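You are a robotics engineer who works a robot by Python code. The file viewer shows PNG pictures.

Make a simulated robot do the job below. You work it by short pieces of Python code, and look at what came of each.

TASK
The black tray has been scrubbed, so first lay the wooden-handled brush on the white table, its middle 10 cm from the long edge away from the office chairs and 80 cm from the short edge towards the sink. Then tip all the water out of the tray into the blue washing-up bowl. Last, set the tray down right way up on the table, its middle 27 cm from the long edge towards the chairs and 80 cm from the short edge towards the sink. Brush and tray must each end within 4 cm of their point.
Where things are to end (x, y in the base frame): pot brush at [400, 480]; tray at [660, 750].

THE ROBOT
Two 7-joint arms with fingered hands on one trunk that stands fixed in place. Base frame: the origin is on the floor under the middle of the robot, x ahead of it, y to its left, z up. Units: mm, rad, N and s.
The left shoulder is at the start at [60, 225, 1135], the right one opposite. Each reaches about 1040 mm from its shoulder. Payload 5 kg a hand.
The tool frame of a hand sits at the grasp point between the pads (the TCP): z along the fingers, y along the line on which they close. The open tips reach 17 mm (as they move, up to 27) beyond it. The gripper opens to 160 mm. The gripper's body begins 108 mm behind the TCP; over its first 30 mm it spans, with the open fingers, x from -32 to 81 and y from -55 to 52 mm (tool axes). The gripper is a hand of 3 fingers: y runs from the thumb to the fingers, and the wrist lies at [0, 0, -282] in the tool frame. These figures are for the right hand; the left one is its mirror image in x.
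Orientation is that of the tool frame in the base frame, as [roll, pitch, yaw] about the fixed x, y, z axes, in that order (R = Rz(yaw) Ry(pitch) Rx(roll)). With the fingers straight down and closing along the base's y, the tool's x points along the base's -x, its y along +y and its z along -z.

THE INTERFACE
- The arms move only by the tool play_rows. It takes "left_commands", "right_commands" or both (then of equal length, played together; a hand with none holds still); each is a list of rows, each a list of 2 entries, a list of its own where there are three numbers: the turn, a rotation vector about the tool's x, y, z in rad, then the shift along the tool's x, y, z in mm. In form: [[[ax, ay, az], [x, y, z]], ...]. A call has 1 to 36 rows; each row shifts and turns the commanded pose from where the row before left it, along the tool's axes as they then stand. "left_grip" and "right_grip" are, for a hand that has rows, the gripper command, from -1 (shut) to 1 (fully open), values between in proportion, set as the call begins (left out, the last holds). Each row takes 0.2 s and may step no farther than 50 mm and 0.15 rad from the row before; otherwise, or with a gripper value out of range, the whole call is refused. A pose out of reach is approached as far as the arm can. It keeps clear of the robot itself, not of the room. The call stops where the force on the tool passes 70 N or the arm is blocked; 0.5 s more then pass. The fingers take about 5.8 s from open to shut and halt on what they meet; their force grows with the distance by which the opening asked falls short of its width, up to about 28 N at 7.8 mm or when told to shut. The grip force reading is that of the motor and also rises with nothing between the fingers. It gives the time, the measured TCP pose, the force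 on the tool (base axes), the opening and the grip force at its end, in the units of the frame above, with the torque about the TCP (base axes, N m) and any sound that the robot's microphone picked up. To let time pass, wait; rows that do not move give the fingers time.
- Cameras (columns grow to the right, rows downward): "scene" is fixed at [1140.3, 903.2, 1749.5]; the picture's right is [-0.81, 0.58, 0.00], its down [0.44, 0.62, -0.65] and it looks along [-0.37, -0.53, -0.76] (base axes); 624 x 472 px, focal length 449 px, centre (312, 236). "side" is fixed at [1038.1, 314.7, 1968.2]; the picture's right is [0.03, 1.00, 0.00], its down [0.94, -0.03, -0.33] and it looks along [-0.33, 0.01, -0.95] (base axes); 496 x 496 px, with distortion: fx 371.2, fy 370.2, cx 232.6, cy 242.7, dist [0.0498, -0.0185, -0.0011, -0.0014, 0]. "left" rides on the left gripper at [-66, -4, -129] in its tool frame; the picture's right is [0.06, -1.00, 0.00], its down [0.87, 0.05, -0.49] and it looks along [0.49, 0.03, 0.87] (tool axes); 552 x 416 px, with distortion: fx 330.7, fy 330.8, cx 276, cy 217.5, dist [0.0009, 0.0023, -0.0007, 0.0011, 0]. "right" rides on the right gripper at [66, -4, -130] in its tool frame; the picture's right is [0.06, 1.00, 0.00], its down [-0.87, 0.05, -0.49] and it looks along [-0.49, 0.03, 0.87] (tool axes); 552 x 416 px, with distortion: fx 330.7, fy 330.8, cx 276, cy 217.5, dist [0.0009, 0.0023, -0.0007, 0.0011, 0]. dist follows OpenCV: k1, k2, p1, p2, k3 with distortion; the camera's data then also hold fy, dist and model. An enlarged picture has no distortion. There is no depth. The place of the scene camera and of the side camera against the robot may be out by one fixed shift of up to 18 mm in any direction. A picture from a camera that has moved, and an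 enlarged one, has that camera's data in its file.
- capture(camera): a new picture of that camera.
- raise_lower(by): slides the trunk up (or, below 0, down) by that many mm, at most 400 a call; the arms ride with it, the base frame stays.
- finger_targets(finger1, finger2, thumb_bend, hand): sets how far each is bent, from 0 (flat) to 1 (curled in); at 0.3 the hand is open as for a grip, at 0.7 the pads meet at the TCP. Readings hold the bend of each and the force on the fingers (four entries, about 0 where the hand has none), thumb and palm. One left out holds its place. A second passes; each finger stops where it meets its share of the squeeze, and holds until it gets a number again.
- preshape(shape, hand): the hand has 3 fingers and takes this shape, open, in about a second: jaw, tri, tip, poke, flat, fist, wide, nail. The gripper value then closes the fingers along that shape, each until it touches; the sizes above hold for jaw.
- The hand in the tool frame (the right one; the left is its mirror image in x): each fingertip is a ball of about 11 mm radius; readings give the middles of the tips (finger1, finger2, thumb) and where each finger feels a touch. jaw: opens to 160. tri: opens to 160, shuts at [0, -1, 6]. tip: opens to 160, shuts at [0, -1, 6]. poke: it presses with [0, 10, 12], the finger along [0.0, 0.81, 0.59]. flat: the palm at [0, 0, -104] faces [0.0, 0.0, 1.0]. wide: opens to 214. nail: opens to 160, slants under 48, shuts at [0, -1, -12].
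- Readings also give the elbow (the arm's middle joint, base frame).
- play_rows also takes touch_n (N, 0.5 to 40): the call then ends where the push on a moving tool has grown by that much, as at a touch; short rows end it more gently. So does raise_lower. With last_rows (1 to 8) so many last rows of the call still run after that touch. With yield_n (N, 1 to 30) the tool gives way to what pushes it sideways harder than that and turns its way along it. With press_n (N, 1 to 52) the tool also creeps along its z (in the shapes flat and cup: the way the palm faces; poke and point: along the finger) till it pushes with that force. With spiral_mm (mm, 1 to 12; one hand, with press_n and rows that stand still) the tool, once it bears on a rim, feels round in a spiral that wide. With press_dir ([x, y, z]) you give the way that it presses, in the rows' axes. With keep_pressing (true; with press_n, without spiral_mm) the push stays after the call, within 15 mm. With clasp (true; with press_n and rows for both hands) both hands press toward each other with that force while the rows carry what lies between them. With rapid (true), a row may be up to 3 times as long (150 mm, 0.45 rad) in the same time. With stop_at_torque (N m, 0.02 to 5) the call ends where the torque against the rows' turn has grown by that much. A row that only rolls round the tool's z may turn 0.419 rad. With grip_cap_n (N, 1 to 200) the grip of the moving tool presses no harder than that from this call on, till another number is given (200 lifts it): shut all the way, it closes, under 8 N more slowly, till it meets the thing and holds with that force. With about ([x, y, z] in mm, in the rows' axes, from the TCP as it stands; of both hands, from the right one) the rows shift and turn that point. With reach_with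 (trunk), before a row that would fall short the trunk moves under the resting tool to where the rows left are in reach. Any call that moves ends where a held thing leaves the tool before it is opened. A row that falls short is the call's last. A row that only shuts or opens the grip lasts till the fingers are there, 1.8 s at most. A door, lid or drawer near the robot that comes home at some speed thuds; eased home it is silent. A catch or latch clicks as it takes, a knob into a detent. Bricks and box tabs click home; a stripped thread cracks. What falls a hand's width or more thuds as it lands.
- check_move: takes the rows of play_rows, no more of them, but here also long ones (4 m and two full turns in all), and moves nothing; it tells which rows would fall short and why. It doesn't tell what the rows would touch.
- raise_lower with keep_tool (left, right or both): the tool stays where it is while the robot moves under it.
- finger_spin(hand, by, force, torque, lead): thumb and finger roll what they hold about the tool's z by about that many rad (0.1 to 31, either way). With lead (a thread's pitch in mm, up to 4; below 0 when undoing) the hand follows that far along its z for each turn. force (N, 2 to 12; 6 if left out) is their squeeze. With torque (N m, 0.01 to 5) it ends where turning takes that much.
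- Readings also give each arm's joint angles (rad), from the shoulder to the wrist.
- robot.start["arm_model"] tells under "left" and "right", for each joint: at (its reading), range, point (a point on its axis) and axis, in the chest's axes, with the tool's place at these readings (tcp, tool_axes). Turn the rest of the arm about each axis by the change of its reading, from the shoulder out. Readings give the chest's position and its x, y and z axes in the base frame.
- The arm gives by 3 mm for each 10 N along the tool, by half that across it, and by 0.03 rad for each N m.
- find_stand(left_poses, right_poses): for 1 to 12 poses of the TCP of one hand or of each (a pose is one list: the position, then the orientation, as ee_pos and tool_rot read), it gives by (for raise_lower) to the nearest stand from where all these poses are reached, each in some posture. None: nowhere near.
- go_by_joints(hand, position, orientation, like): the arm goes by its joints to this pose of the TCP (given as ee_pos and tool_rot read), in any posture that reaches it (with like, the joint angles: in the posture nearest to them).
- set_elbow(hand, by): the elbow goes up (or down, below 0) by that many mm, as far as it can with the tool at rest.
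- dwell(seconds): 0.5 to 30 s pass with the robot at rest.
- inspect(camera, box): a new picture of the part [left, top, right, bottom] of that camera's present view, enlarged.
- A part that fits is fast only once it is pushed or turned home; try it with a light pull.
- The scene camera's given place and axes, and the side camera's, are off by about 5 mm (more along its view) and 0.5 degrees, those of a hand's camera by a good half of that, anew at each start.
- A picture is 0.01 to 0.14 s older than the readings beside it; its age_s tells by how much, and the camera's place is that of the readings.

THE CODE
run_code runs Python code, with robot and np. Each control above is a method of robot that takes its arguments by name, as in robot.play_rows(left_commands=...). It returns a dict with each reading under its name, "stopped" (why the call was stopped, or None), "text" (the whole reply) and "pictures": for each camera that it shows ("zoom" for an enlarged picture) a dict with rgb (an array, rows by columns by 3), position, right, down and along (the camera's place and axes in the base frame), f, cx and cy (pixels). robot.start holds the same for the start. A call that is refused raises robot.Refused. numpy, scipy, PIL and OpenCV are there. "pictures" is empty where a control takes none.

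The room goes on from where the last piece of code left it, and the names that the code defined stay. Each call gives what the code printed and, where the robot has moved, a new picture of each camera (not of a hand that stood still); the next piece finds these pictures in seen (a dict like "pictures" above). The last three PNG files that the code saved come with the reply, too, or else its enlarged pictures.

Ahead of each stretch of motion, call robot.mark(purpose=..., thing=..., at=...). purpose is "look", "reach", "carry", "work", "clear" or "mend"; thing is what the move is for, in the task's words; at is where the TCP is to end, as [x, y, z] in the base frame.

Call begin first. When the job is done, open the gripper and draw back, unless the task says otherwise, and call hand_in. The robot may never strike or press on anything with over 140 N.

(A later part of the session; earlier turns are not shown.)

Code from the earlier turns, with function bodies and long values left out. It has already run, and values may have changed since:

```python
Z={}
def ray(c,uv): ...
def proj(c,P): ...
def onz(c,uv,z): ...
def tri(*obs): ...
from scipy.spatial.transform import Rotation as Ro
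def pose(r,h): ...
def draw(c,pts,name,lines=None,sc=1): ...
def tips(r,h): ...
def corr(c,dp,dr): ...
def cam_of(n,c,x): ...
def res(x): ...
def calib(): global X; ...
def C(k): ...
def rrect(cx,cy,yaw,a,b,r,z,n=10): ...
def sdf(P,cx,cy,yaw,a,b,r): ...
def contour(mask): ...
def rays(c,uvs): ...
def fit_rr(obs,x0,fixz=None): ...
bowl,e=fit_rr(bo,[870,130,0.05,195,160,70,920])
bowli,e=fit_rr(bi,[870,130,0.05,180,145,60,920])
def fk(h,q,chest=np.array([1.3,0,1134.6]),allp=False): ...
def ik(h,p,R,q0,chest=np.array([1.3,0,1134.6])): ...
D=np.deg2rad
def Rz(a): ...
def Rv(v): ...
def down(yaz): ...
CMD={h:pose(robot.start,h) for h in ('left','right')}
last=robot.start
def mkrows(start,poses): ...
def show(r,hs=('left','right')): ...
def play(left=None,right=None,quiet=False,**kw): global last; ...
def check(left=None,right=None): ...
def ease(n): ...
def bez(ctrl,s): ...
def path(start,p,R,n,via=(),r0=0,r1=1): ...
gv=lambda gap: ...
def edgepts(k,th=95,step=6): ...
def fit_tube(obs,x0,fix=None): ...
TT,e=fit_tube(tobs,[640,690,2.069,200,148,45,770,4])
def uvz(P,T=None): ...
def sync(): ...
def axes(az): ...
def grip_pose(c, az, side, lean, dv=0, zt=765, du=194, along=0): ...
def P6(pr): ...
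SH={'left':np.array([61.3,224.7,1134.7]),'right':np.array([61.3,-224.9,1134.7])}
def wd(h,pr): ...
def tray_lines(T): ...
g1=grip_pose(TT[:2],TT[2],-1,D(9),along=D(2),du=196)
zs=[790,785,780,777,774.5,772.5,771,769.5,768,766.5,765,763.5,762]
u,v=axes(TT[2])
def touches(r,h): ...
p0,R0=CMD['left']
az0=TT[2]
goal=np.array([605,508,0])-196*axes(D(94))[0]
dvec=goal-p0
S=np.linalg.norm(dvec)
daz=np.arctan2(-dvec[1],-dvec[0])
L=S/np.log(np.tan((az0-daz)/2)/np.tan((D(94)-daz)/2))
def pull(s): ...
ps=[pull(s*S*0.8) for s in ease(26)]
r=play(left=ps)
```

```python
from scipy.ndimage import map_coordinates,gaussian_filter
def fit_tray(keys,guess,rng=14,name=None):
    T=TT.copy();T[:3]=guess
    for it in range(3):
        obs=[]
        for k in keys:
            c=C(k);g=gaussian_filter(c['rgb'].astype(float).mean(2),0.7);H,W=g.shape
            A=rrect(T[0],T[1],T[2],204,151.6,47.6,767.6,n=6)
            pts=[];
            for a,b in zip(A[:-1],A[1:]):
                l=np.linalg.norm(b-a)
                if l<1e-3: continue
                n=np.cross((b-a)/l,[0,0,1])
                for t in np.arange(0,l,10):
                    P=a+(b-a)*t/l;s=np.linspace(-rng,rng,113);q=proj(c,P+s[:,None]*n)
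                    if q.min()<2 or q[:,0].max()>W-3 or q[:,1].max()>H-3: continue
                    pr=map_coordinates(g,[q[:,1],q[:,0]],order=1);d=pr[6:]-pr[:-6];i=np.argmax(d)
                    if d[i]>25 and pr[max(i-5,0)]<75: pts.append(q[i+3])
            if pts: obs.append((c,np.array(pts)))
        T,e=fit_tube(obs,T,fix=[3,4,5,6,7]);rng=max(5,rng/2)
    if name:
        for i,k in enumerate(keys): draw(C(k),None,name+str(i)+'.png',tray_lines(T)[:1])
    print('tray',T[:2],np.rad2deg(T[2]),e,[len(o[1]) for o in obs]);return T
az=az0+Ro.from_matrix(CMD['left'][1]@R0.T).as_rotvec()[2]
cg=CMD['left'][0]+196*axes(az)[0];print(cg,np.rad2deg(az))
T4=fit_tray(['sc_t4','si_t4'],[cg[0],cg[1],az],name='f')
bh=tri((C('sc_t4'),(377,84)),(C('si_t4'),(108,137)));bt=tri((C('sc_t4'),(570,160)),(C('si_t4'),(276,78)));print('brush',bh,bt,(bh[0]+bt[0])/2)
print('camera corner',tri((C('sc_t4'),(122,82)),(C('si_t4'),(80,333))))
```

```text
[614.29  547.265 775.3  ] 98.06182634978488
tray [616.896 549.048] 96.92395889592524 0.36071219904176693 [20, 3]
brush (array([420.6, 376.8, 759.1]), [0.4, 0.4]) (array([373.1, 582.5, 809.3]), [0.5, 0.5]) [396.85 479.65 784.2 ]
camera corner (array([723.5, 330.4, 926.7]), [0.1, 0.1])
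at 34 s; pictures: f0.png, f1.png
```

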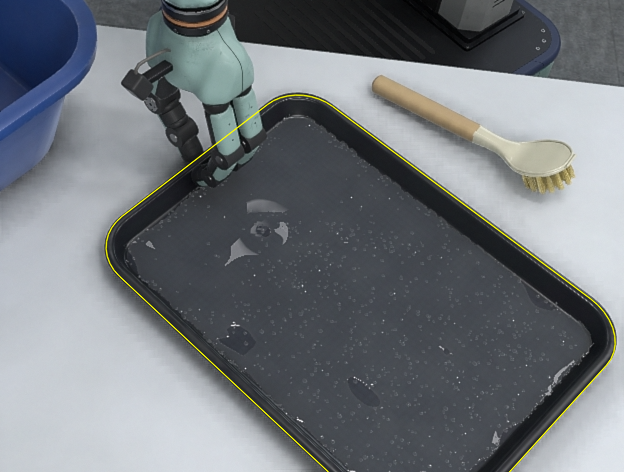

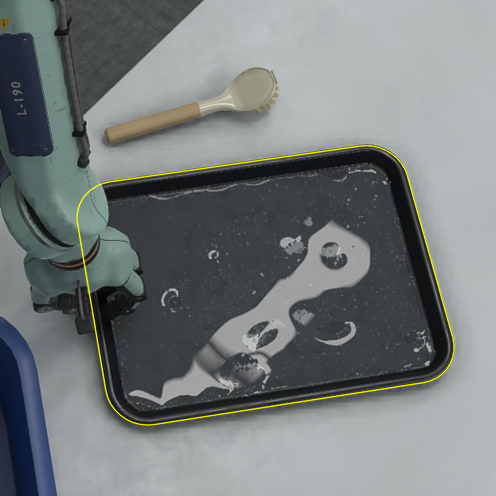

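```python
sync()
p0,R0=CMD['left']
ps=path(CMD['left'],[612,313,774.3],Rz(D(-5.3))@R0,10)
r=play(left=ps)
sync()
r=play(left=[CMD['left']],left_grip=gv(30))
Z['sc_t5']=robot.inspect(camera='scene',box=[270,215,520,404])['pictures']['zoom']
Z['si_t5']=robot.inspect(camera='side',box=[200,150,360,310])['pictures']['zoom']
def fit_tray(keys,guess,rng=12,name=None):
    T=TT.copy();T[:3]=guess
    for it in range(3):
        obs=[]
        for k in keys:
            c=C(k);g=gaussian_filter(c['rgb'].astype(float).mean(2),0.6);H,W=g.shape
            A=rrect(T[0],T[1],T[2],204,151.6,47.6,767.6,n=6);pts=[]
            for a,b in zip(A[:-1],A[1:]):
                l=np.linalg.norm(b-a)
                if l<1e-3: continue
                n=np.cross((b-a)/l,[0,0,1])
                for t in np.arange(0,l,10):
                    P=a+(b-a)*t/l;s=np.arange(-rng,rng,0.25)
                    if (P-c['position'])@c['along']<30: continue
                    q=proj(c,P+s[:,None]*n)
                    if q.min()<2 or q[:,0].max()>W-3 or q[:,1].max()>H-3: continue
                    pr=map_coordinates(g,[q[:,1],q[:,0]],order=1);d=pr[8:]-pr[:-8];i=np.argmax(d)
                    if d[i]>20 and pr[max(i-6,0)]<70: pts.append(q[i+4])
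            if pts: obs.append((c,np.array(pts)))
        T,e=fit_tube(obs,T,fix=[3,4,5,6,7]);rng=max(6,rng/2)
    if name:
        for i,k in enumerate(keys): draw(C(k),None,name+str(i)+'.png',tray_lines(T)[:1])
    print('tray',T[:2],np.rad2deg(T[2]),e,[len(o[1]) for o in obs]);return T
fit_tray(['sc_tray','si_tray'],TT[:3])
T5=fit_tray(['sc_t5','si_t5'],[604,508,D(92.3)],name='f')
```

```text
t 36.1 stopped None chest [1.5, 0.1, 1134.7]
left pos [611.9 314.5 776.3] err [-0.1  1.5  2. ] rerr [-0.002  0.005  0.   ] F [-0.4, -0.3, -2.7] T [0.01, 0.0, 0.04] gap 9.5 grip 27.7
   ff [11.8, 10.3, 0.1, 0.1, 22.8, 0.0] tips [[-15.2, 12.4, 6.3], [15.2, 14.7, 5.9], [0.0, -14.1, 3.9]] q [-0.23, 0.958, -0.511, 1.723, -0.335, 0.545, 1.588] elbow [403.1, 240.4, 1345.8]
   left_touch [[-14.5, 5.5, 8.1], [15.1, 5.8, 7.9], [-0.4, -6.9, 4.9]]
   left joints allow a turn about the tool's z of [5.061, -2.094]
t 38.2 stopped None chest [1.4, -0.0, 1134.7]
left pos [612.  314.6 776. ] err [ 0.1  0.1 -0.3] rerr [0. 0. 0.] F [0.7, 0.1, 0.3] T [-0.02, 0.03, 0.02] gap 28.6 grip 0.1
   ff [0.0, 0.0, 0.1, 0.0, 0.0, 0.1] tips [[-15.2, 25.3, 5.9], [15.2, 24.9, 7.0], [-1.0, -28.3, 4.9]] q [-0.229, 0.96, -0.51, 1.721, -0.333, 0.545, 1.587] elbow [403.1, 235.6, 1346.9]
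   left_mean force [-0.05, -0.14, -0.94]
   right_mean force [0.17, -0.01, -0.05]
   left joints allow a turn about the tool's z of [5.061, -2.094]
tray [639.076 689.775] 118.61269465906656 1.6139783010837272 [125, 122]
tray [604.605 509.425] 92.05733956057799 0.7901553374409043 [137, 127]
at 38 s; pictures: scene, left, side, f0.png, f1.png
```

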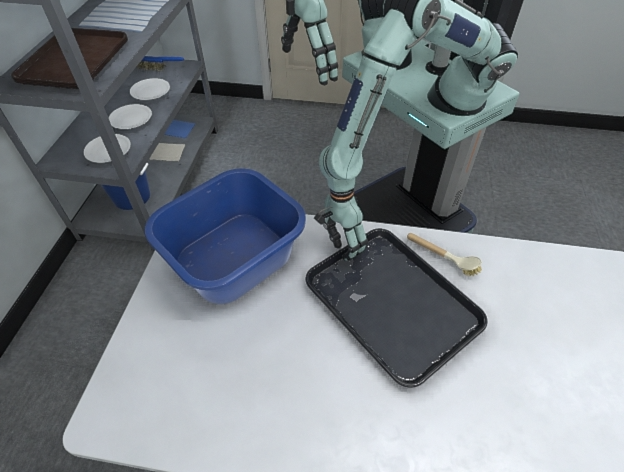

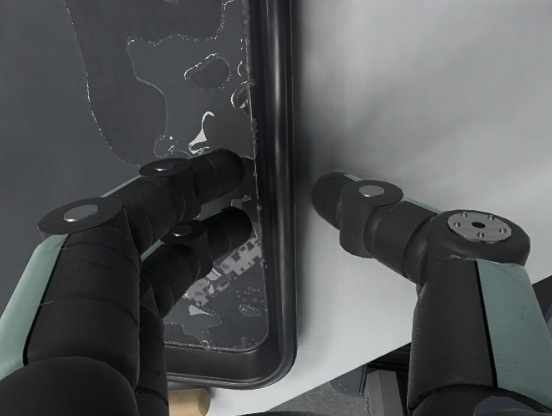

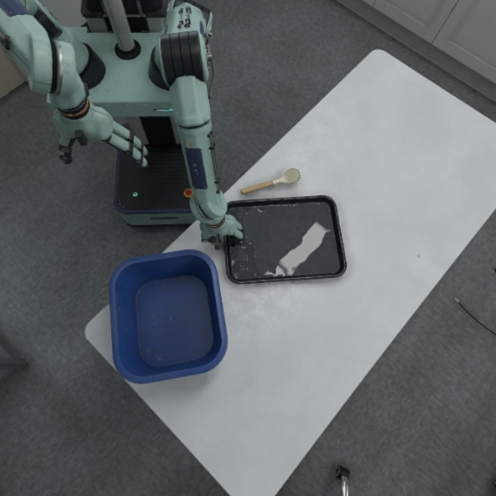

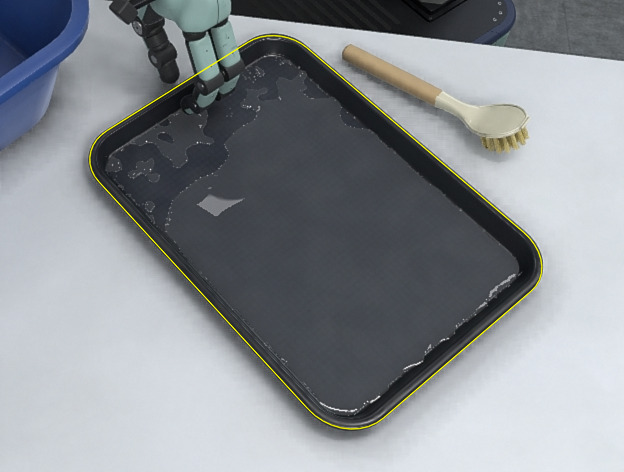

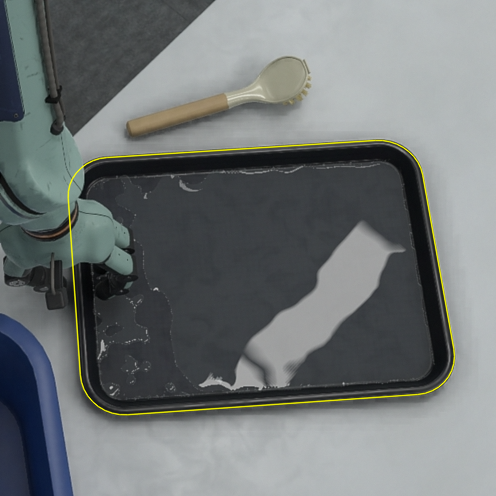

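```python
sync()
gR=grip_pose(T5[:2],T5[2],-1,D(10.5),du=196.5,zt=767,along=D(1))
gL=grip_pose(T5[:2],T5[2],1,D(6),du=196.5,zt=767,along=D(1.5))
print(gR[0],gL[0],wd('right',gR),wd('left',gL))
p0=CMD['left'][0];pe=gL[0]+[0,0,24]
pl=path(CMD['left'],pe,gL[1],22,via=[p0+[0,0,80],p0+[0,20,110],pe+[0,0,90]],r0=0.05)
pl=pl+[pl[-1]]*4
pe=gR[0]+[0,0,24]
pr=[CMD['right']]*4+path(CMD['right'],pe,gR[1],22,via=[[540,200,1100],pe+[-20,0,150]])
print(np.c_[[p for p,R in pl],[p for p,R in pr]].round(0)[::2])
print(min(np.linalg.norm((a[0]-282*a[1][:,2]-b[0]+282*b[1][:,2])[:2]) for a,b in zip(pl,pr)))
check(left=pl,right=pr)
```

```text
[611.601 312.047 772.407] [597.387 706.368 772.468] 736.5 739.0
[[ 612.  315.  779.  531.   28. 1179.]
 [ 612.  316.  800.  531.   28. 1179.]
 [ 611.  332.  833.  531.   31. 1178.]
 [ 610.  377.  855.  532.   52. 1168.]
 [ 608.  435.  865.  536.   87. 1148.]
 [ 605.  498.  867.  542.  132. 1117.]
 [ 603.  560.  863.  552.  180. 1076.]
 [ 601.  618.  854.  564.  226. 1026.]
 [ 599.  666.  839.  578.  263.  970.]
 [ 598.  698.  818.  591.  290.  914.]
 [ 597.  706.  799.  601.  305.  862.]
 [ 597.  706.  796.  608.  311.  822.]
 [ 597.  706.  796.  611.  312.  799.]]
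255.02197741783777
every row is in reach
left fingertips at the last pose, as now bent (base frame): [[612.0, 730.0, 788.0], [582.0, 729.0, 786.0], [599.0, 679.0, 794.0]]
right fingertips at the last pose, as now bent (base frame): [[593.0, 400.0, 805.0], [623.0, 401.0, 806.0], [615.0, 222.0, 775.0]]
at 38 s; pictures: scene, side
```

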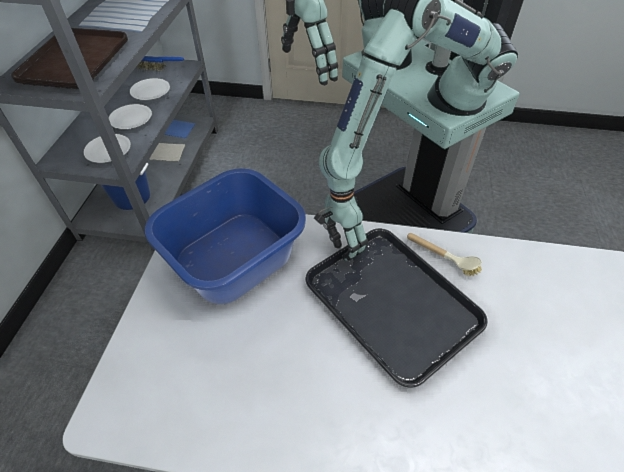

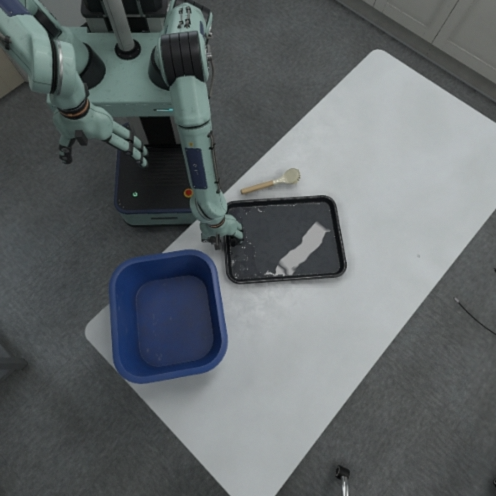

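```python
robot.mark(purpose='reach',thing='black tray',at=gL[0].round().tolist())
r=play(left=pl,right=pr,right_grip=gv(29))
Z['l_6']=robot.inspect(camera='left',box=[110,90,460,354])['pictures']['zoom']
Z['r_6']=robot.inspect(camera='right',box=[100,90,450,354])['pictures']['zoom']
draw(C('l_6'),tips(r,'left'),'a.png',tray_lines(T5)[:1],1)
draw(C('r_6'),tips(r,'right'),'b.png',tray_lines(T5)[:1],1)
for h in ('left','right'): print(h,[uvz(t,T5).round(1) for t in tips(r,h)])
```

```text
t 43.9 stopped None chest [1.5, 0.2, 1134.7]
left pos [596.6 705.1 797.9] err [-0.8 -1.3  1.4] rerr [ 0.001 -0.005  0.001] F [-0.1, 0.5, 1.0] T [0.05, 0.04, 0.0] gap 29.8 grip 0.1
   ff [0.0, 0.1, 0.1, 0.0, 0.1, 0.0] tips [[-15.2, 25.3, 5.9], [14.9, 24.9, 6.3], [-1.0, -28.3, 4.9]] q [0.674, 1.086, -0.255, 0.705, -0.311, 1.375, 0.414] elbow [342.4, 504.4, 1198.5]
right pos [610.8 311.1 795.1] err [-0.8 -0.9 -1.3] rerr [-0.006  0.005 -0.002] F [0.5, 0.5, -0.6] T [0.0, 0.02, -0.01] gap 29.9 grip 0.1
   ff [0.0, 0.0, 0.0, 0.1, 0.1, 0.1] tips [[15.2, 24.8, 6.4], [-14.1, 25.1, 7.1], [-0.3, -26.5, 4.7]] q [-0.628, 1.557, 0.124, 0.7, -0.639, 1.182, -1.11] elbow [383.6, 10.4, 1187.2]
   left joints allow a turn about the tool's z of [3.665, -2.793]
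   right joints allow a turn about the tool's z of [4.538, -1.92]
left [array([220.4,  14.5, 789.9]), array([219.9, -15.6, 788.6]), array([167.2,   0.1, 796. ])]
right [array([-172.8,  -16. ,  793. ]), array([-172.5,   13.3,  792.7]), array([-223.7,   -0.6,  785.8])]
at 44 s; pictures: scene, right, left, side, a.png, b.png
```

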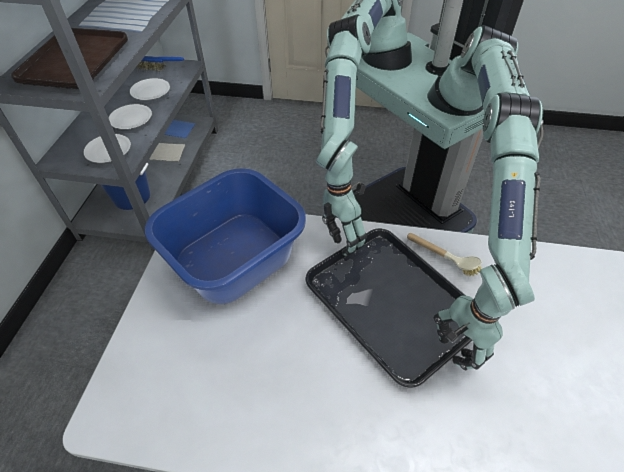

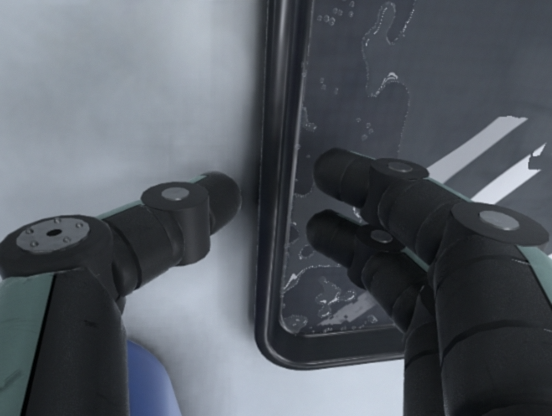

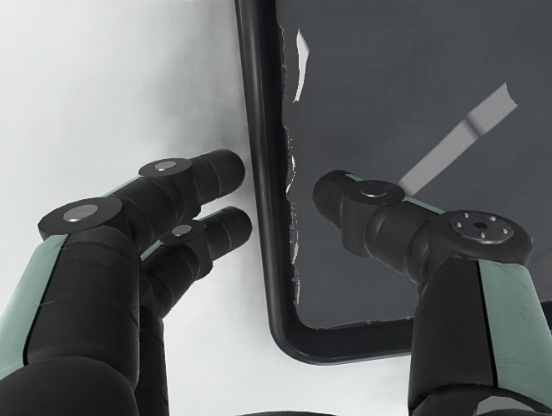

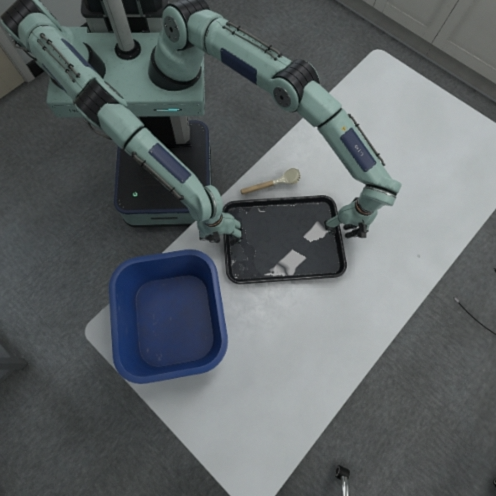

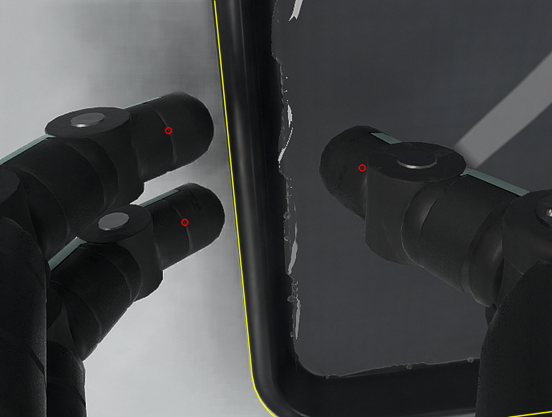

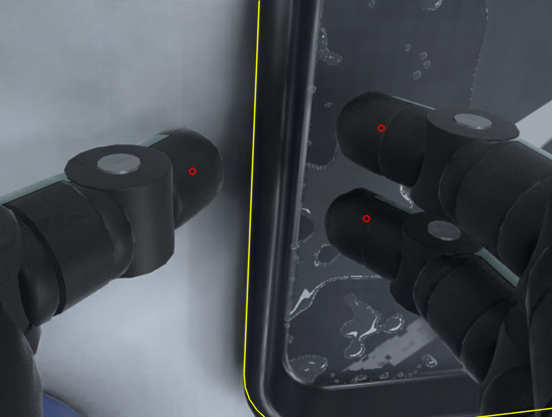

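```python
sync()
u,v=axes(T5[2])
pL,RL=CMD['left'];pR,RR=CMD['right']
hs=[17,12,8,5,3,1.5,0.3,-0.7,-1.7,-2.7,-3.7]
pl=[(pL+u*3.5*min(1,(i+1)/2)+[0,0,h-24],gL[1]) for i,h in enumerate(hs)]
pr=[(pR+u*1.0*min(1,(i+1)/2)+[0,0,h-21],RR) for i,h in enumerate(hs)]
r=play(left=pl,right=pr,touch_n=2.0)
def rep(r,T):
    for h in ('left','right'): print(h,[uvz(t,T).round(1) for t in tips(r,h)],[None if t is None else uvz(t,T).round(1) for t in touches(r,h)])
rep(r,T5)
```

```text
t 46.7 stopped stopped in row 11 (left hand): the force on the tool changed by as much as was asked; the commanded pose now lies on the row's line, as far along as the tool got chest [1.4, 0.1, 1134.7]
left pos [596.5 709.4 771. ] err [0.  0.8 0.8] rerr [ 0.001 -0.003  0.002] F [0.1, 0.6, 1.1] T [0.0, 0.03, 0.02] gap 30.1 grip 0.0
   ff [0.0, 0.9, 0.1, 0.0, 0.0, 0.0] tips [[-15.2, 25.3, 5.9], [14.9, 24.9, 6.3], [-1.0, -28.3, 4.9]] q [0.693, 1.143, -0.253, 0.649, -0.304, 1.372, 0.41] elbow [346.4, 505.7, 1171.4]
right pos [612.6 312.7 773.4] err [1.8 0.6 3. ] rerr [0. 0. 0.] F [-0.8, -0.8, 0.7] T [0.03, 0.02, 0.0] gap 29.9 grip 0.0
   ff [0.0, 0.1, 0.1, 0.0, 0.5, 0.1] tips [[15.2, 24.8, 6.4], [-14.1, 25.1, 7.1], [-0.3, -26.5, 4.7]] q [-0.623, 1.606, 0.122, 0.656, -0.637, 1.175, -1.115] elbow [383.6, 15.0, 1166.2]
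   left_touch [None, [20.3, 23.8, 18.4], None]
   right_touch [None, None, [7.1, -30.3, 18.5]]
   left joints allow a turn about the tool's z of [3.491, -2.793]
   right joints allow a turn about the tool's z of [4.538, -1.92]
   stopped in row 11 (left hand) the force on the tool changed by as much as was asked; the commanded pose now lies on the row's line, as far along as the tool got
left [array([224.7,  14.5, 763. ]), array([224.2, -15.6, 761.7]), array([171.5,   0.2, 769.1])] [None, array([221.9, -20.6, 749.7]), None]
right [array([-171.3,  -14.2,  771.3]), array([-171. ,   15.1,  771. ]), array([-222.1,    1.3,  764.1])] [None, None, array([-223.4,   -6. ,  749.8])]
at 47 s; pictures: scene, right, left, side
```

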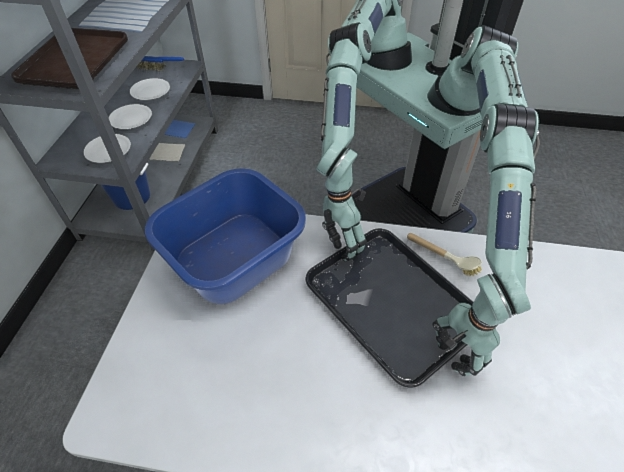

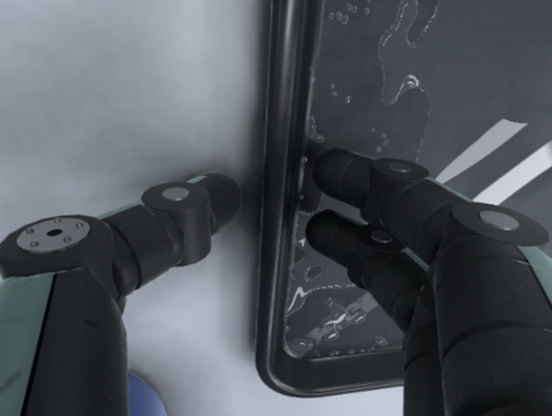

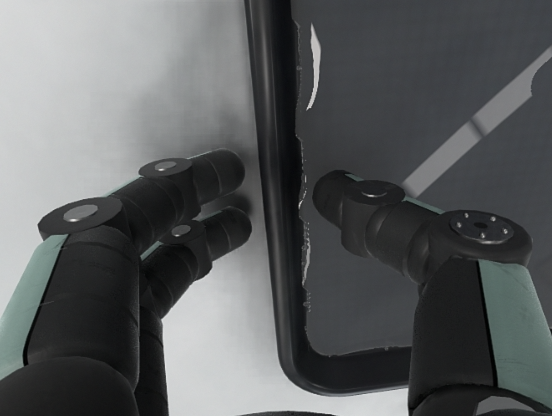

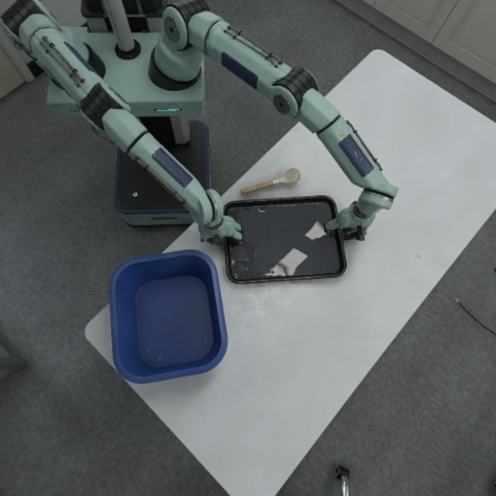

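```python
sync()
pL,RL=CMD['left'];pR,RR=CMD['right']
pl=[(pL+[0,0,-1.8*f]-u*1.5*f,RL) for f in (0.4,1,1)]
pr=[(pR+[0,0,-3.0*f]+u*0.5*f,RR) for f in (0.4,1,1)]
r=play(left=pl,right=pr,left_grip=gv(18),right_grip=gv(18),quiet=True);rep(r,T5);print(r['left_force'],r['right_force'])
r=play(left=[CMD['left']],right=[CMD['right']],left_grip=-1,right_grip=-1,grip_cap_n=200);rep(r,T5)
G0=r
```

```text
left [array([215.8,  15.2, 762.8]), array([215.4, -15.4, 762.2]), array([183.9,   0.4, 768.8])] [array([206.9,  15.9, 765.1]), array([208.4, -15.2, 765.4]), array([193.8,   0.7, 762.9])]
right [array([-176.7,  -15.4,  770.5]), array([-176.1,   15. ,  769.4]), array([-212.1,    0.3,  765.6])] [None, None, array([-212.5,   -6.7,  751.2])]
[-1.0, 0.8, 0.1] [-0.7, 0.9, 2.6]
t 49.6 stopped None chest [1.4, 0.1, 1134.7]
left pos [597.8 707.9 769.5] err [ 1.2 -0.   0.3] rerr [-0.002 -0.001 -0.002] F [0.5, 0.8, -0.6] T [-0.1, 0.07, 0.01] gap 10.4 grip 28.4
   ff [12.4, 13.5, 0.1, 0.1, 24.0, 0.0] tips [[-15.5, 16.2, 6.1], [15.3, 15.1, 6.3], [-0.7, -12.7, 3.4]] q [0.693, 1.145, -0.251, 0.653, -0.302, 1.37, 0.412] elbow [346.4, 505.7, 1171.4]
right pos [611.8 313.9 771.8] err [-0.8  0.7  1.4] rerr [0.004 0.    0.   ] F [-0.5, -1.3, 1.5] T [0.12, 0.02, 0.02] gap 9.7 grip 28.0
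   ff [11.7, 12.7, 0.1, 0.0, 26.5, 0.1] tips [[14.4, 14.1, 6.6], [-15.1, 14.0, 5.7], [-0.1, -15.2, 3.7]] q [-0.62, 1.606, 0.124, 0.663, -0.635, 1.164, -1.114] elbow [384.4, 16.5, 1168.2]
   left_mean force [-0.02, 0.82, 1.55]
   left_touch [[-15.0, 9.2, 2.3], [15.6, 9.3, 4.8], [0.1, -6.1, 6.8]]
   right_mean force [-0.1, -0.9, 3.01]
   right_touch [[14.6, 6.9, 8.5], [-15.0, 6.4, 8.4], [0.0, -7.6, 3.8]]
   left joints allow a turn about the tool's z of [3.491, -2.793]
   right joints allow a turn about the tool's z of [4.538, -1.92]
left [array([214.1,  16.1, 762.2]), array([212.9, -14.7, 761.2]), array([185.6,   1.1, 767.5])] [array([207.5,  15.4, 766.7]), array([207.3, -15.1, 763.3]), array([191.8,   0.4, 763.4])]
right [array([-180.6,  -14.1,  767.7]), array([-180.9,   15.3,  768.9]), array([-209.9,    0.3,  765.4])] [array([-187.3,  -14.3,  764.5]), array([-187.9,   15.3,  764.9]), array([-202.4,    0.2,  766.7])]
at 50 s; pictures: scene, right, left, side
```

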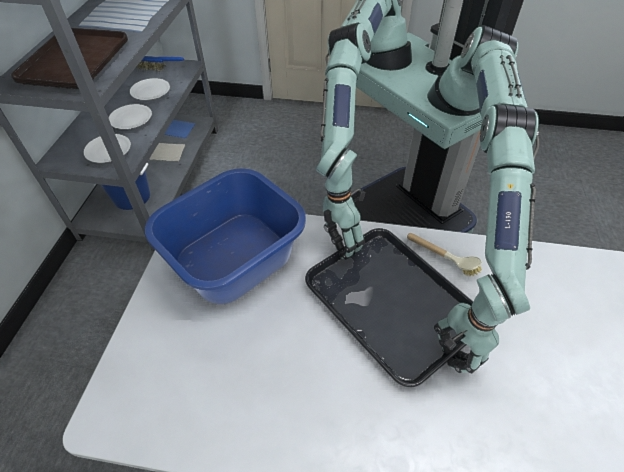

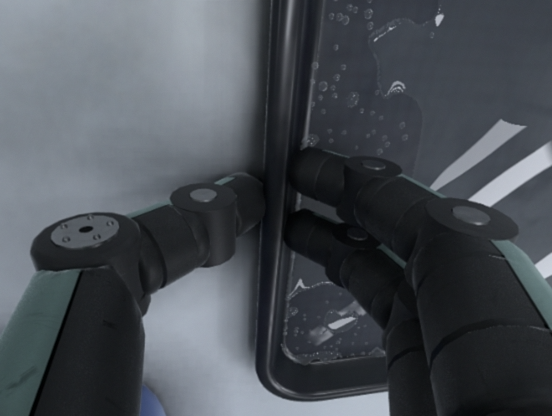

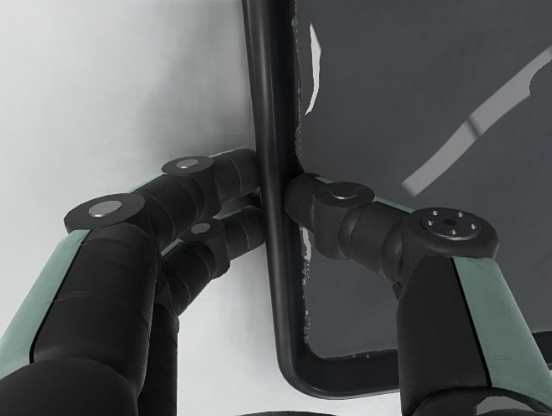

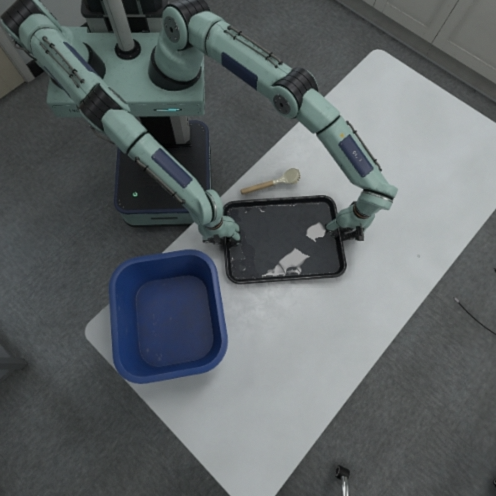

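```python
sync()
u,v=axes(T5[2])
Tc0=np.r_[T5[:2],770]+2*u;TR0=np.c_[v,u,[0,0,1]]
REL={h:(TR0.T@(CMD[h][0]-Tc0),TR0.T@CMD[h][1]) for h in ('left','right')}
LIP=np.array([136.,-188.,0])
def hands(Tp): return {h:(Tp[0]+Tp[1]@REL[h][0],Tp[1]@REL[h][1]) for h in REL}
def tray_pose(lip,az,pitch,lat):
    # pitch: right end down (about v); lat: far long side down (about u)
    R=Rz(az-np.pi/2)@Rv([0,lat,0])@Rv([pitch,0,0])
    return np.array(lip,float)-R@LIP,R
RIM=np.vstack([np.array([a+(b-a)*t for a,b in zip(A[:-1],A[1:]) for t in np.linspace(0,1,max(2,int(np.linalg.norm(b-a)/5)))]) for A in (rrect(*bowl[:6],900),rrect(*bowli[:6],901))])
HS=[([0,-15,4],15),([0,-32,-20],17),([0,-58,-55],20),([0,-48,-95],20),([15,14,6],15),([-15,14,6],15),([15,55,-50],18),([-15,55,-50],18),([0,0,-135],56),([0,0,-180],45),([0,0,-230],50),([0,0,-282],60),([68,-4,-138],24),([-48,0,-130],24)]
def dense(A,st=6): return np.array([a+(b-a)*t for a,b in zip(A[:-1],A[1:]) for t in np.linspace(0,1,max(2,int(np.linalg.norm(b-a)/st)))])
TP=np.vstack([dense(rrect(0,0,0,151.6,204,47.6,-5)),dense(rrect(0,0,0,133,186,30,-20))])
from scipy.spatial import cKDTree
KD=cKDTree(RIM)
def evalp(Tp,dz=60):
    H=hands(Tp);p,R=H['right']
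    ch=min(KD.query(p+R@np.array(c))[0]-r for c,r in HS)
    ct=KD.query(Tp[0]+TP@Tp[1].T)[0].min()
    lip=Tp[0]+Tp[1]@LIP
    w={h:np.linalg.norm(H[h][0]-282*H[h][1][:,2]-SH[h]-[0,0,dz]) for h in H}
    return dict(hand=round(ch),tray=round(ct),inside=round(-sdf(lip[None],*bowli[:6])[0]),wl=round(w['left']),wr=round(w['right']),tilt=round(np.rad2deg(np.arccos(Tp[1][2,2]))))
for lip,az,pi,la in [((815,175,940),94,0,0),((815,175,935),94,8,7),((810,175,935),94,20,9),((800,180,935),94,40,11),((790,185,935),94,55,12),((785,190,938),94,65,12),((785,190,938),88,65,12),((785,190,938),100,65,12),((780,200,942),94,72,12),((780,200,942),88,72,12)]:
    print(lip,az,pi,la,evalp(tray_pose(lip,D(az),D(pi),D(la))))
```

```text
(815, 175, 940) 94 0 0 {'hand': 20, 'tray': 19, 'inside': 100, 'wl': 681, 'wr': 702, 'tilt': 0}
(815, 175, 935) 94 8 7 {'hand': 29, 'tray': 28, 'inside': 100, 'wl': 706, 'wr': 719, 'tilt': 11}
(810, 175, 935) 94 20 9 {'hand': 30, 'tray': 33, 'inside': 100, 'wl': 710, 'wr': 702, 'tilt': 22}
(800, 180, 935) 94 40 11 {'hand': 32, 'tray': 39, 'inside': 93, 'wl': 726, 'wr': 677, 'tilt': 41}
(790, 185, 935) 94 55 12 {'hand': 26, 'tray': 36, 'inside': 87, 'wl': 739, 'wr': 661, 'tilt': 56}
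(785, 190, 938) 94 65 12 {'hand': 27, 'tray': 38, 'inside': 82, 'wl': 746, 'wr': 655, 'tilt': 66}
(785, 190, 938) 88 65 12 {'hand': 32, 'tray': 38, 'inside': 82, 'wl': 738, 'wr': 630, 'tilt': 66}
(785, 190, 938) 100 65 12 {'hand': 20, 'tray': 38, 'inside': 82, 'wl': 754, 'wr': 682, 'tilt': 66}
(780, 200, 942) 94 72 12 {'hand': 30, 'tray': 41, 'inside': 71, 'wl': 749, 'wr': 653, 'tilt': 72}
(780, 200, 942) 88 72 12 {'hand': 35, 'tray': 41, 'inside': 71, 'wl': 735, 'wr': 628, 'tilt': 72}
at 50 s; pictures: none, as the robot has not moved
```

```python
keys=[((815,175,945),92,0,0),((815,175,937),92,8,7),((810,175,935),91,20,9),((800,180,933),89,40,11),((792,185,934),87,55,11.5),((786,190,936),86,65,11.5),((783,195,938),85,72,11.5)]
ok=True
for h in ('left','right'):
    q=np.array(last[h+'_joint angles'])
    for lip,az,pi,la in keys:
        H=hands(tray_pose(lip,D(az),D(pi),D(la)))
        q,e=ik(h,*H[h],q,chest=np.array([1.3,0,1194.6]));print(h,pi,q.round(2),round(e,2));ok&=e<1
if ok:
    robot.mark(purpose='carry',thing='black tray',at=hands(tray_pose(keys[0][0],D(92),0,0))['left'][0].round().tolist())
    r=last=robot.raise_lower(by=60);show(r);rep(r,T5)
```

```text
left 0 [ 0.37  0.89 -0.29  1.03 -0.33  1.28  0.69] 0.01
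left 8 [ 0.23  0.92 -0.41  0.86 -0.52  1.56  0.69] 0.01
left 20 [ 0.06  0.91 -0.53  0.8  -0.7   1.69  0.72] 0.0
left 40 [-0.21  0.96 -0.72  0.69 -0.97  1.87  0.68] 0.0
left 55 [-0.42  1.02 -0.84  0.69 -1.14  1.92  0.7 ] 0.0
left 65 [-0.56  1.06 -0.91  0.75 -1.24  1.92  0.75] 0.0
left 72 [-0.65  1.1  -0.95  0.8  -1.31  1.91  0.79] 0.0
right 0 [-0.43  1.24  0.12  0.99 -0.64  1.19 -1.28] 0.0
right 8 [-0.33  1.28  0.21  0.88 -0.57  1.32 -1.43] 0.0
right 20 [-0.19  1.24  0.34  1.03 -0.44  1.14 -1.44] 0.0
right 40 [ 0.08  1.27  0.58  1.24 -0.23  0.84 -1.52] 0.01
right 55 [ 0.29  1.39  0.79  1.37 -0.13  0.64 -1.64] 0.0
right 65 [ 0.41  1.53  0.93  1.42 -0.1   0.56 -1.75] 0.0
right 72 [ 0.48  1.65  1.01  1.44 -0.09  0.52 -1.83] 0.0
t 51.4 stopped None chest [0.8, 1.1, 1192.8]
left pos [598.9 707.6 827.9] err [ 1.1 -0.3 58.4] rerr [-0.007 -0.     0.003] F [-0.3, 0.4, -2.2] T [-0.13, -0.02, 0.02] gap 10.1 grip 27.7
   ff [12.4, 11.7, 0.1, 0.0, 24.3, 0.0] tips [[-15.5, 16.2, 6.1], [15.3, 15.1, 6.3], [0.3, -12.5, 4.0]] q [0.691, 1.145, -0.262, 0.646, -0.293, 1.379, 0.403] elbow [349.6, 503.4, 1229.1]
right pos [612.4 312.3 830.3] err [ 0.6 -1.6 58.5] rerr [0. 0. 0.] F [1.2, 0.1, -2.2] T [0.11, -0.02, 0.05] gap 9.7 grip 28.1
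   ff [11.2, 12.4, 0.0, 0.0, 24.8, 0.0] tips [[14.4, 14.1, 6.6], [-15.1, 14.0, 5.7], [-0.1, -15.2, 3.7]] q [-0.62, 1.6, 0.126, 0.67, -0.637, 1.161, -1.108] elbow [383.3, 14.2, 1225.6]
   left_touch [[-14.6, 9.5, 3.0], [15.5, 8.2, 1.5], [0.2, -5.6, 6.1]]
   right_touch [[15.3, 7.0, 8.1], [-15.3, 6.5, 8.0], [0.4, -5.6, 4.0]]
left [array([213.7,  17.1, 820.5]), array([212.5, -13.7, 819.5]), array([185.4,   1.2, 825.3])] [array([207.4,  16.1, 824.3]), array([206.2, -14. , 825. ]), array([192. ,   1.4, 822.5])]
right [array([-182.2,  -13.6,  826.2]), array([-182.5,   15.9,  827.4]), array([-211.6,    0.9,  823.9])] [array([-188.9,  -14.5,  823.4]), array([-189.5,   16.1,  823.8]), array([-202.1,    0.4,  825.3])]
at 52 s; pictures: scene, right, left, side
```

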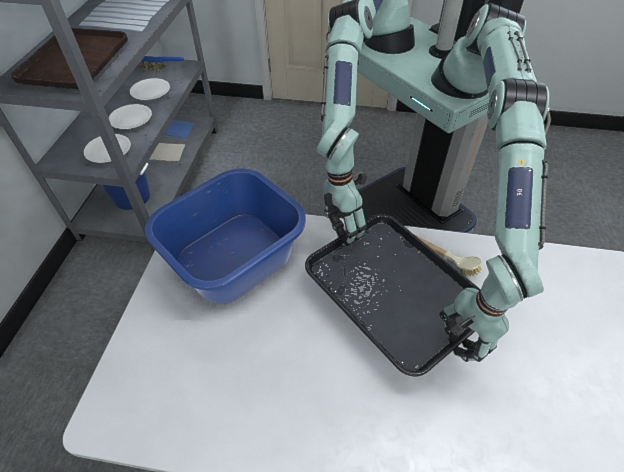

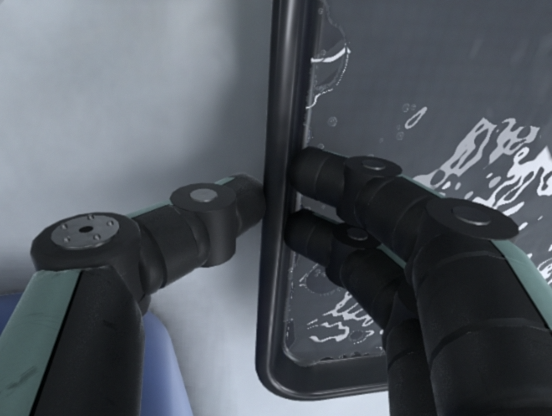

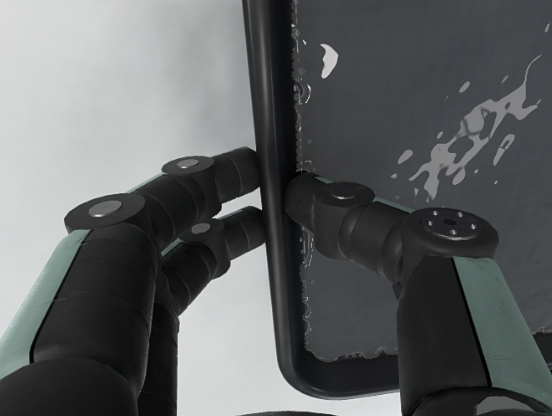

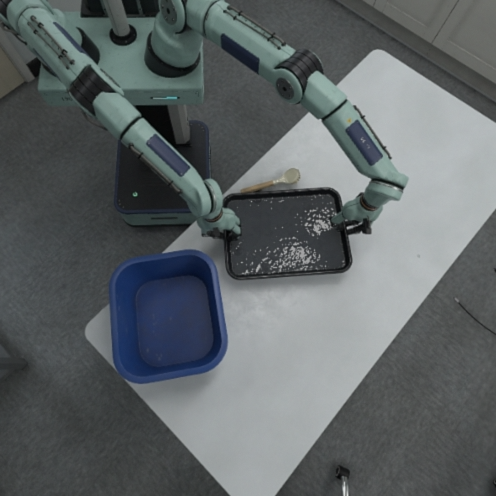

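```python
sync()
lip0=Tc0+TR0@LIP+[0,0,58.5];print(lip0)
lip1=np.array([815,175,948.])
s=ease(24);P=bez([lip0,lip0+[0,0,90],lip0+[0,0,135],lip0+[10,-25,122],lip1],s)
Ts=[tray_pose(p,T5[2],0,0) for p in P]
ev=[evalp(T) for T in Ts];print({k:(min(e[k] for e in ev),max(e[k] for e in ev)) for k in ev[0]})
def both(Ts):
    H=[hands(T) for T in Ts];return dict(left=[h['left'] for h in H],right=[h['right'] for h in H])
a={h+'_commands':mkrows(CMD[h],ps) for h,ps in both(Ts).items()}
txt=robot.check_move(**a)['text'];print(txt)
if txt.startswith('every row') and min(e['tray'] for e in ev)>18:
    r=play(**both(Ts))
```

```text
[747.194 328.428 828.5  ]
{'hand': (29, 73), 'tray': (27, 82), 'inside': (-61, 100), 'wl': (696, 740), 'wr': (702, 739), 'tilt': (0, 0)}
every row is in reach
left fingertips at the last pose, as now bent (base frame): [[679.0, 569.0, 940.0], [649.0, 567.0, 939.0], [665.0, 540.0, 944.0]]
right fingertips at the last pose, as now bent (base frame): [[663.0, 175.0, 947.0], [693.0, 176.0, 948.0], [680.0, 147.0, 944.0]]
t 58.2 stopped None chest [1.0, 1.0, 1192.9]
left pos [664.  554.6 948.6] err [-1.6  0.1  1.1] rerr [ 0.004  0.004 -0.004] F [-0.8, 3.3, -2.3] T [-0.15, 0.03, 0.08] gap 10.0 grip 28.0
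   ff [13.7, 11.7, 0.1, 0.0, 23.6, 0.0] tips [[-15.5, 16.2, 6.1], [14.8, 15.9, 5.7], [-0.5, -13.0, 3.1]] q [0.349, 0.88, -0.316, 1.035, -0.312, 1.292, 0.681] elbow [368.3, 417.0, 1360.8]
right pos [679.4 160.2 951.2] err [-0.2 -0.3  1.4] rerr [-0.002 -0.    -0.   ] F [0.0, -3.7, -1.7] T [0.05, 0.04, 0.02] gap 9.6 grip 27.9
   ff [11.1, 11.3, 0.0, 0.0, 27.3, 0.0] tips [[14.6, 14.0, 4.8], [-15.1, 14.0, 5.7], [-0.1, -15.2, 3.7]] q [-0.435, 1.232, 0.115, 0.979, -0.639, 1.206, -1.288] elbow [413.5, -101.1, 1340.6]
   left_touch [[-15.1, 9.7, 3.0], [15.4, 9.5, 2.8], [0.4, -3.8, 6.2]]
   right_touch [[15.0, 5.6, 6.8], [-15.2, 7.1, 8.2], [0.1, -7.9, 4.2]]
   left joints allow a turn about the tool's z of [4.014, -3.491]
   right joints allow a turn about the tool's z of [5.061, -1.745]
at 59 s; pictures: scene, right, left, side
```

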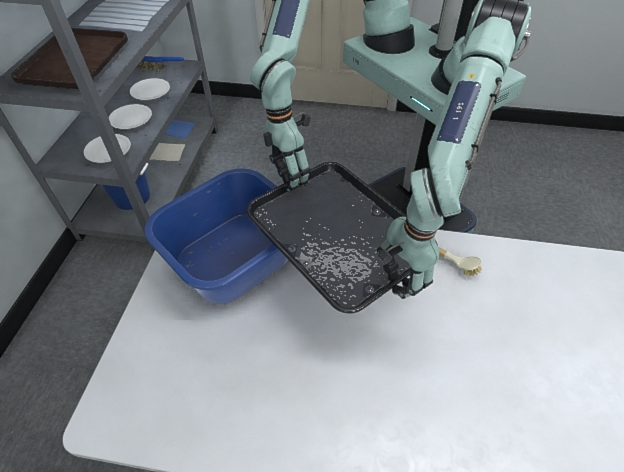

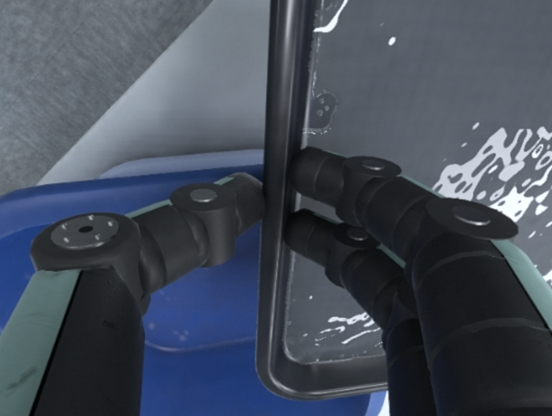

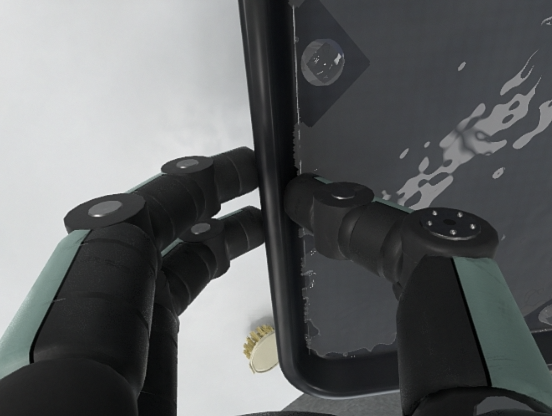

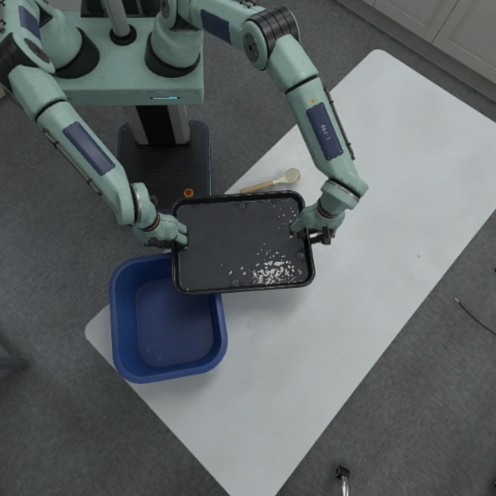

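```python
sync()
REL['left']=(REL['left'][0]+[0,0.4,0],REL['left'][1]);REL['right']=(REL['right'][0]+[0,-0.4,0],REL['right'][1])
from scipy.interpolate import PchipInterpolator as PC
KP=np.array([[0,815,175,948,92,0],[5,818,172,942,92,4.5],[10,818,170,937,92,8.5],[20,815,172,934,91,12],[40,802,180,932,88,13],[55,792,186,933,86,12.5],[65,786,191,935,85,12],[72,783,195,937,84,12]])
pc=PC(KP[:,0],KP[:,1:])
def pour(pi):
    k=pc(pi);return tray_pose(k[:3],D(k[3]),D(pi),D(k[4]))
for pi in KP[:,0]: print(pi,evalp(pour(pi),58))
check(**both([pour(pi) for pi in np.linspace(2,72,36)]))
robot.mark(purpose='work',thing='black tray',at=hands(pour(68))['left'][0].round().tolist())
t=np.arange(1,37)/36
r=play(**both([pour(5*(0.45*x+0.55*x*x)) for x in t]))
Z['sc_p1']=robot.inspect(camera='scene',box=[140,130,440,330])['pictures']['zoom']
```

```text
0.0 {'hand': 29, 'tray': 27, 'inside': 100, 'wl': 696, 'wr': 702, 'tilt': 0}
5.0 {'hand': 31, 'tray': 30, 'inside': 104, 'wl': 711, 'wr': 713, 'tilt': 7}
10.0 {'hand': 33, 'tray': 34, 'inside': 106, 'wl': 728, 'wr': 720, 'tilt': 13}
20.0 {'hand': 35, 'tray': 38, 'inside': 103, 'wl': 751, 'wr': 713, 'tilt': 23}
40.0 {'hand': 32, 'tray': 39, 'inside': 94, 'wl': 759, 'wr': 665, 'tilt': 42}
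55.0 {'hand': 31, 'tray': 36, 'inside': 86, 'wl': 746, 'wr': 632, 'tilt': 56}
65.0 {'hand': 32, 'tray': 35, 'inside': 81, 'wl': 734, 'wr': 620, 'tilt': 66}
72.0 {'hand': 32, 'tray': 37, 'inside': 76, 'wl': 728, 'wr': 615, 'tilt': 72}
every row is in reach
left fingertips at the last pose, as now bent (base frame): [[758.0, 326.0, 1330.0], [729.0, 330.0, 1336.0], [736.0, 315.0, 1308.0]]
right fingertips at the last pose, as now bent (base frame): [[637.0, 213.0, 972.0], [666.0, 211.0, 966.0], [645.0, 207.0, 941.0]]
t 68.6 stopped None chest [0.8, 1.1, 1192.9]
left pos [672.6 550.6 984.6] err [ 0.6 -0.1 -1. ] rerr [ 0.001  0.003 -0.   ] F [0.1, 2.8, -2.0] T [-0.17, 0.04, 0.06] gap 10.0 grip 28.0
   ff [13.4, 11.3, 0.0, 0.0, 24.3, 0.0] tips [[-15.5, 16.2, 6.1], [14.8, 15.9, 5.7], [-0.5, -13.0, 3.1]] q [0.262, 0.908, -0.391, 0.92, -0.433, 1.468, 0.696] elbow [383.5, 395.2, 1364.9]
right pos [683.3 157.4 952.9] err [ 0.2  0.3 -0.7] rerr [ 0.002 -0.005 -0.   ] F [-0.2, -1.8, -3.7] T [0.06, 0.06, -0.03] gap 9.2 grip 28.2
   ff [13.7, 10.8, 0.0, 0.0, 28.2, 0.1] tips [[15.7, 14.0, 6.0], [-15.1, 14.0, 5.7], [-0.1, -15.2, 3.7]] q [-0.365, 1.257, 0.171, 0.915, -0.592, 1.278, -1.389] elbow [425.0, -115.6, 1326.0]
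   left_touch [[-14.7, 8.8, 3.4], [14.7, 9.0, 3.2], [1.0, -5.3, 6.9]]
   right_touch [[14.9, 6.3, 7.7], [-15.9, 5.5, 8.3], [-0.2, -7.5, 3.6]]
   left joints allow a turn about the tool's z of [3.84, -3.316]
   right joints allow a turn about the tool's z of [5.061, -1.745]
at 70 s; pictures: scene, right, left, side, 087_zoom.png
```

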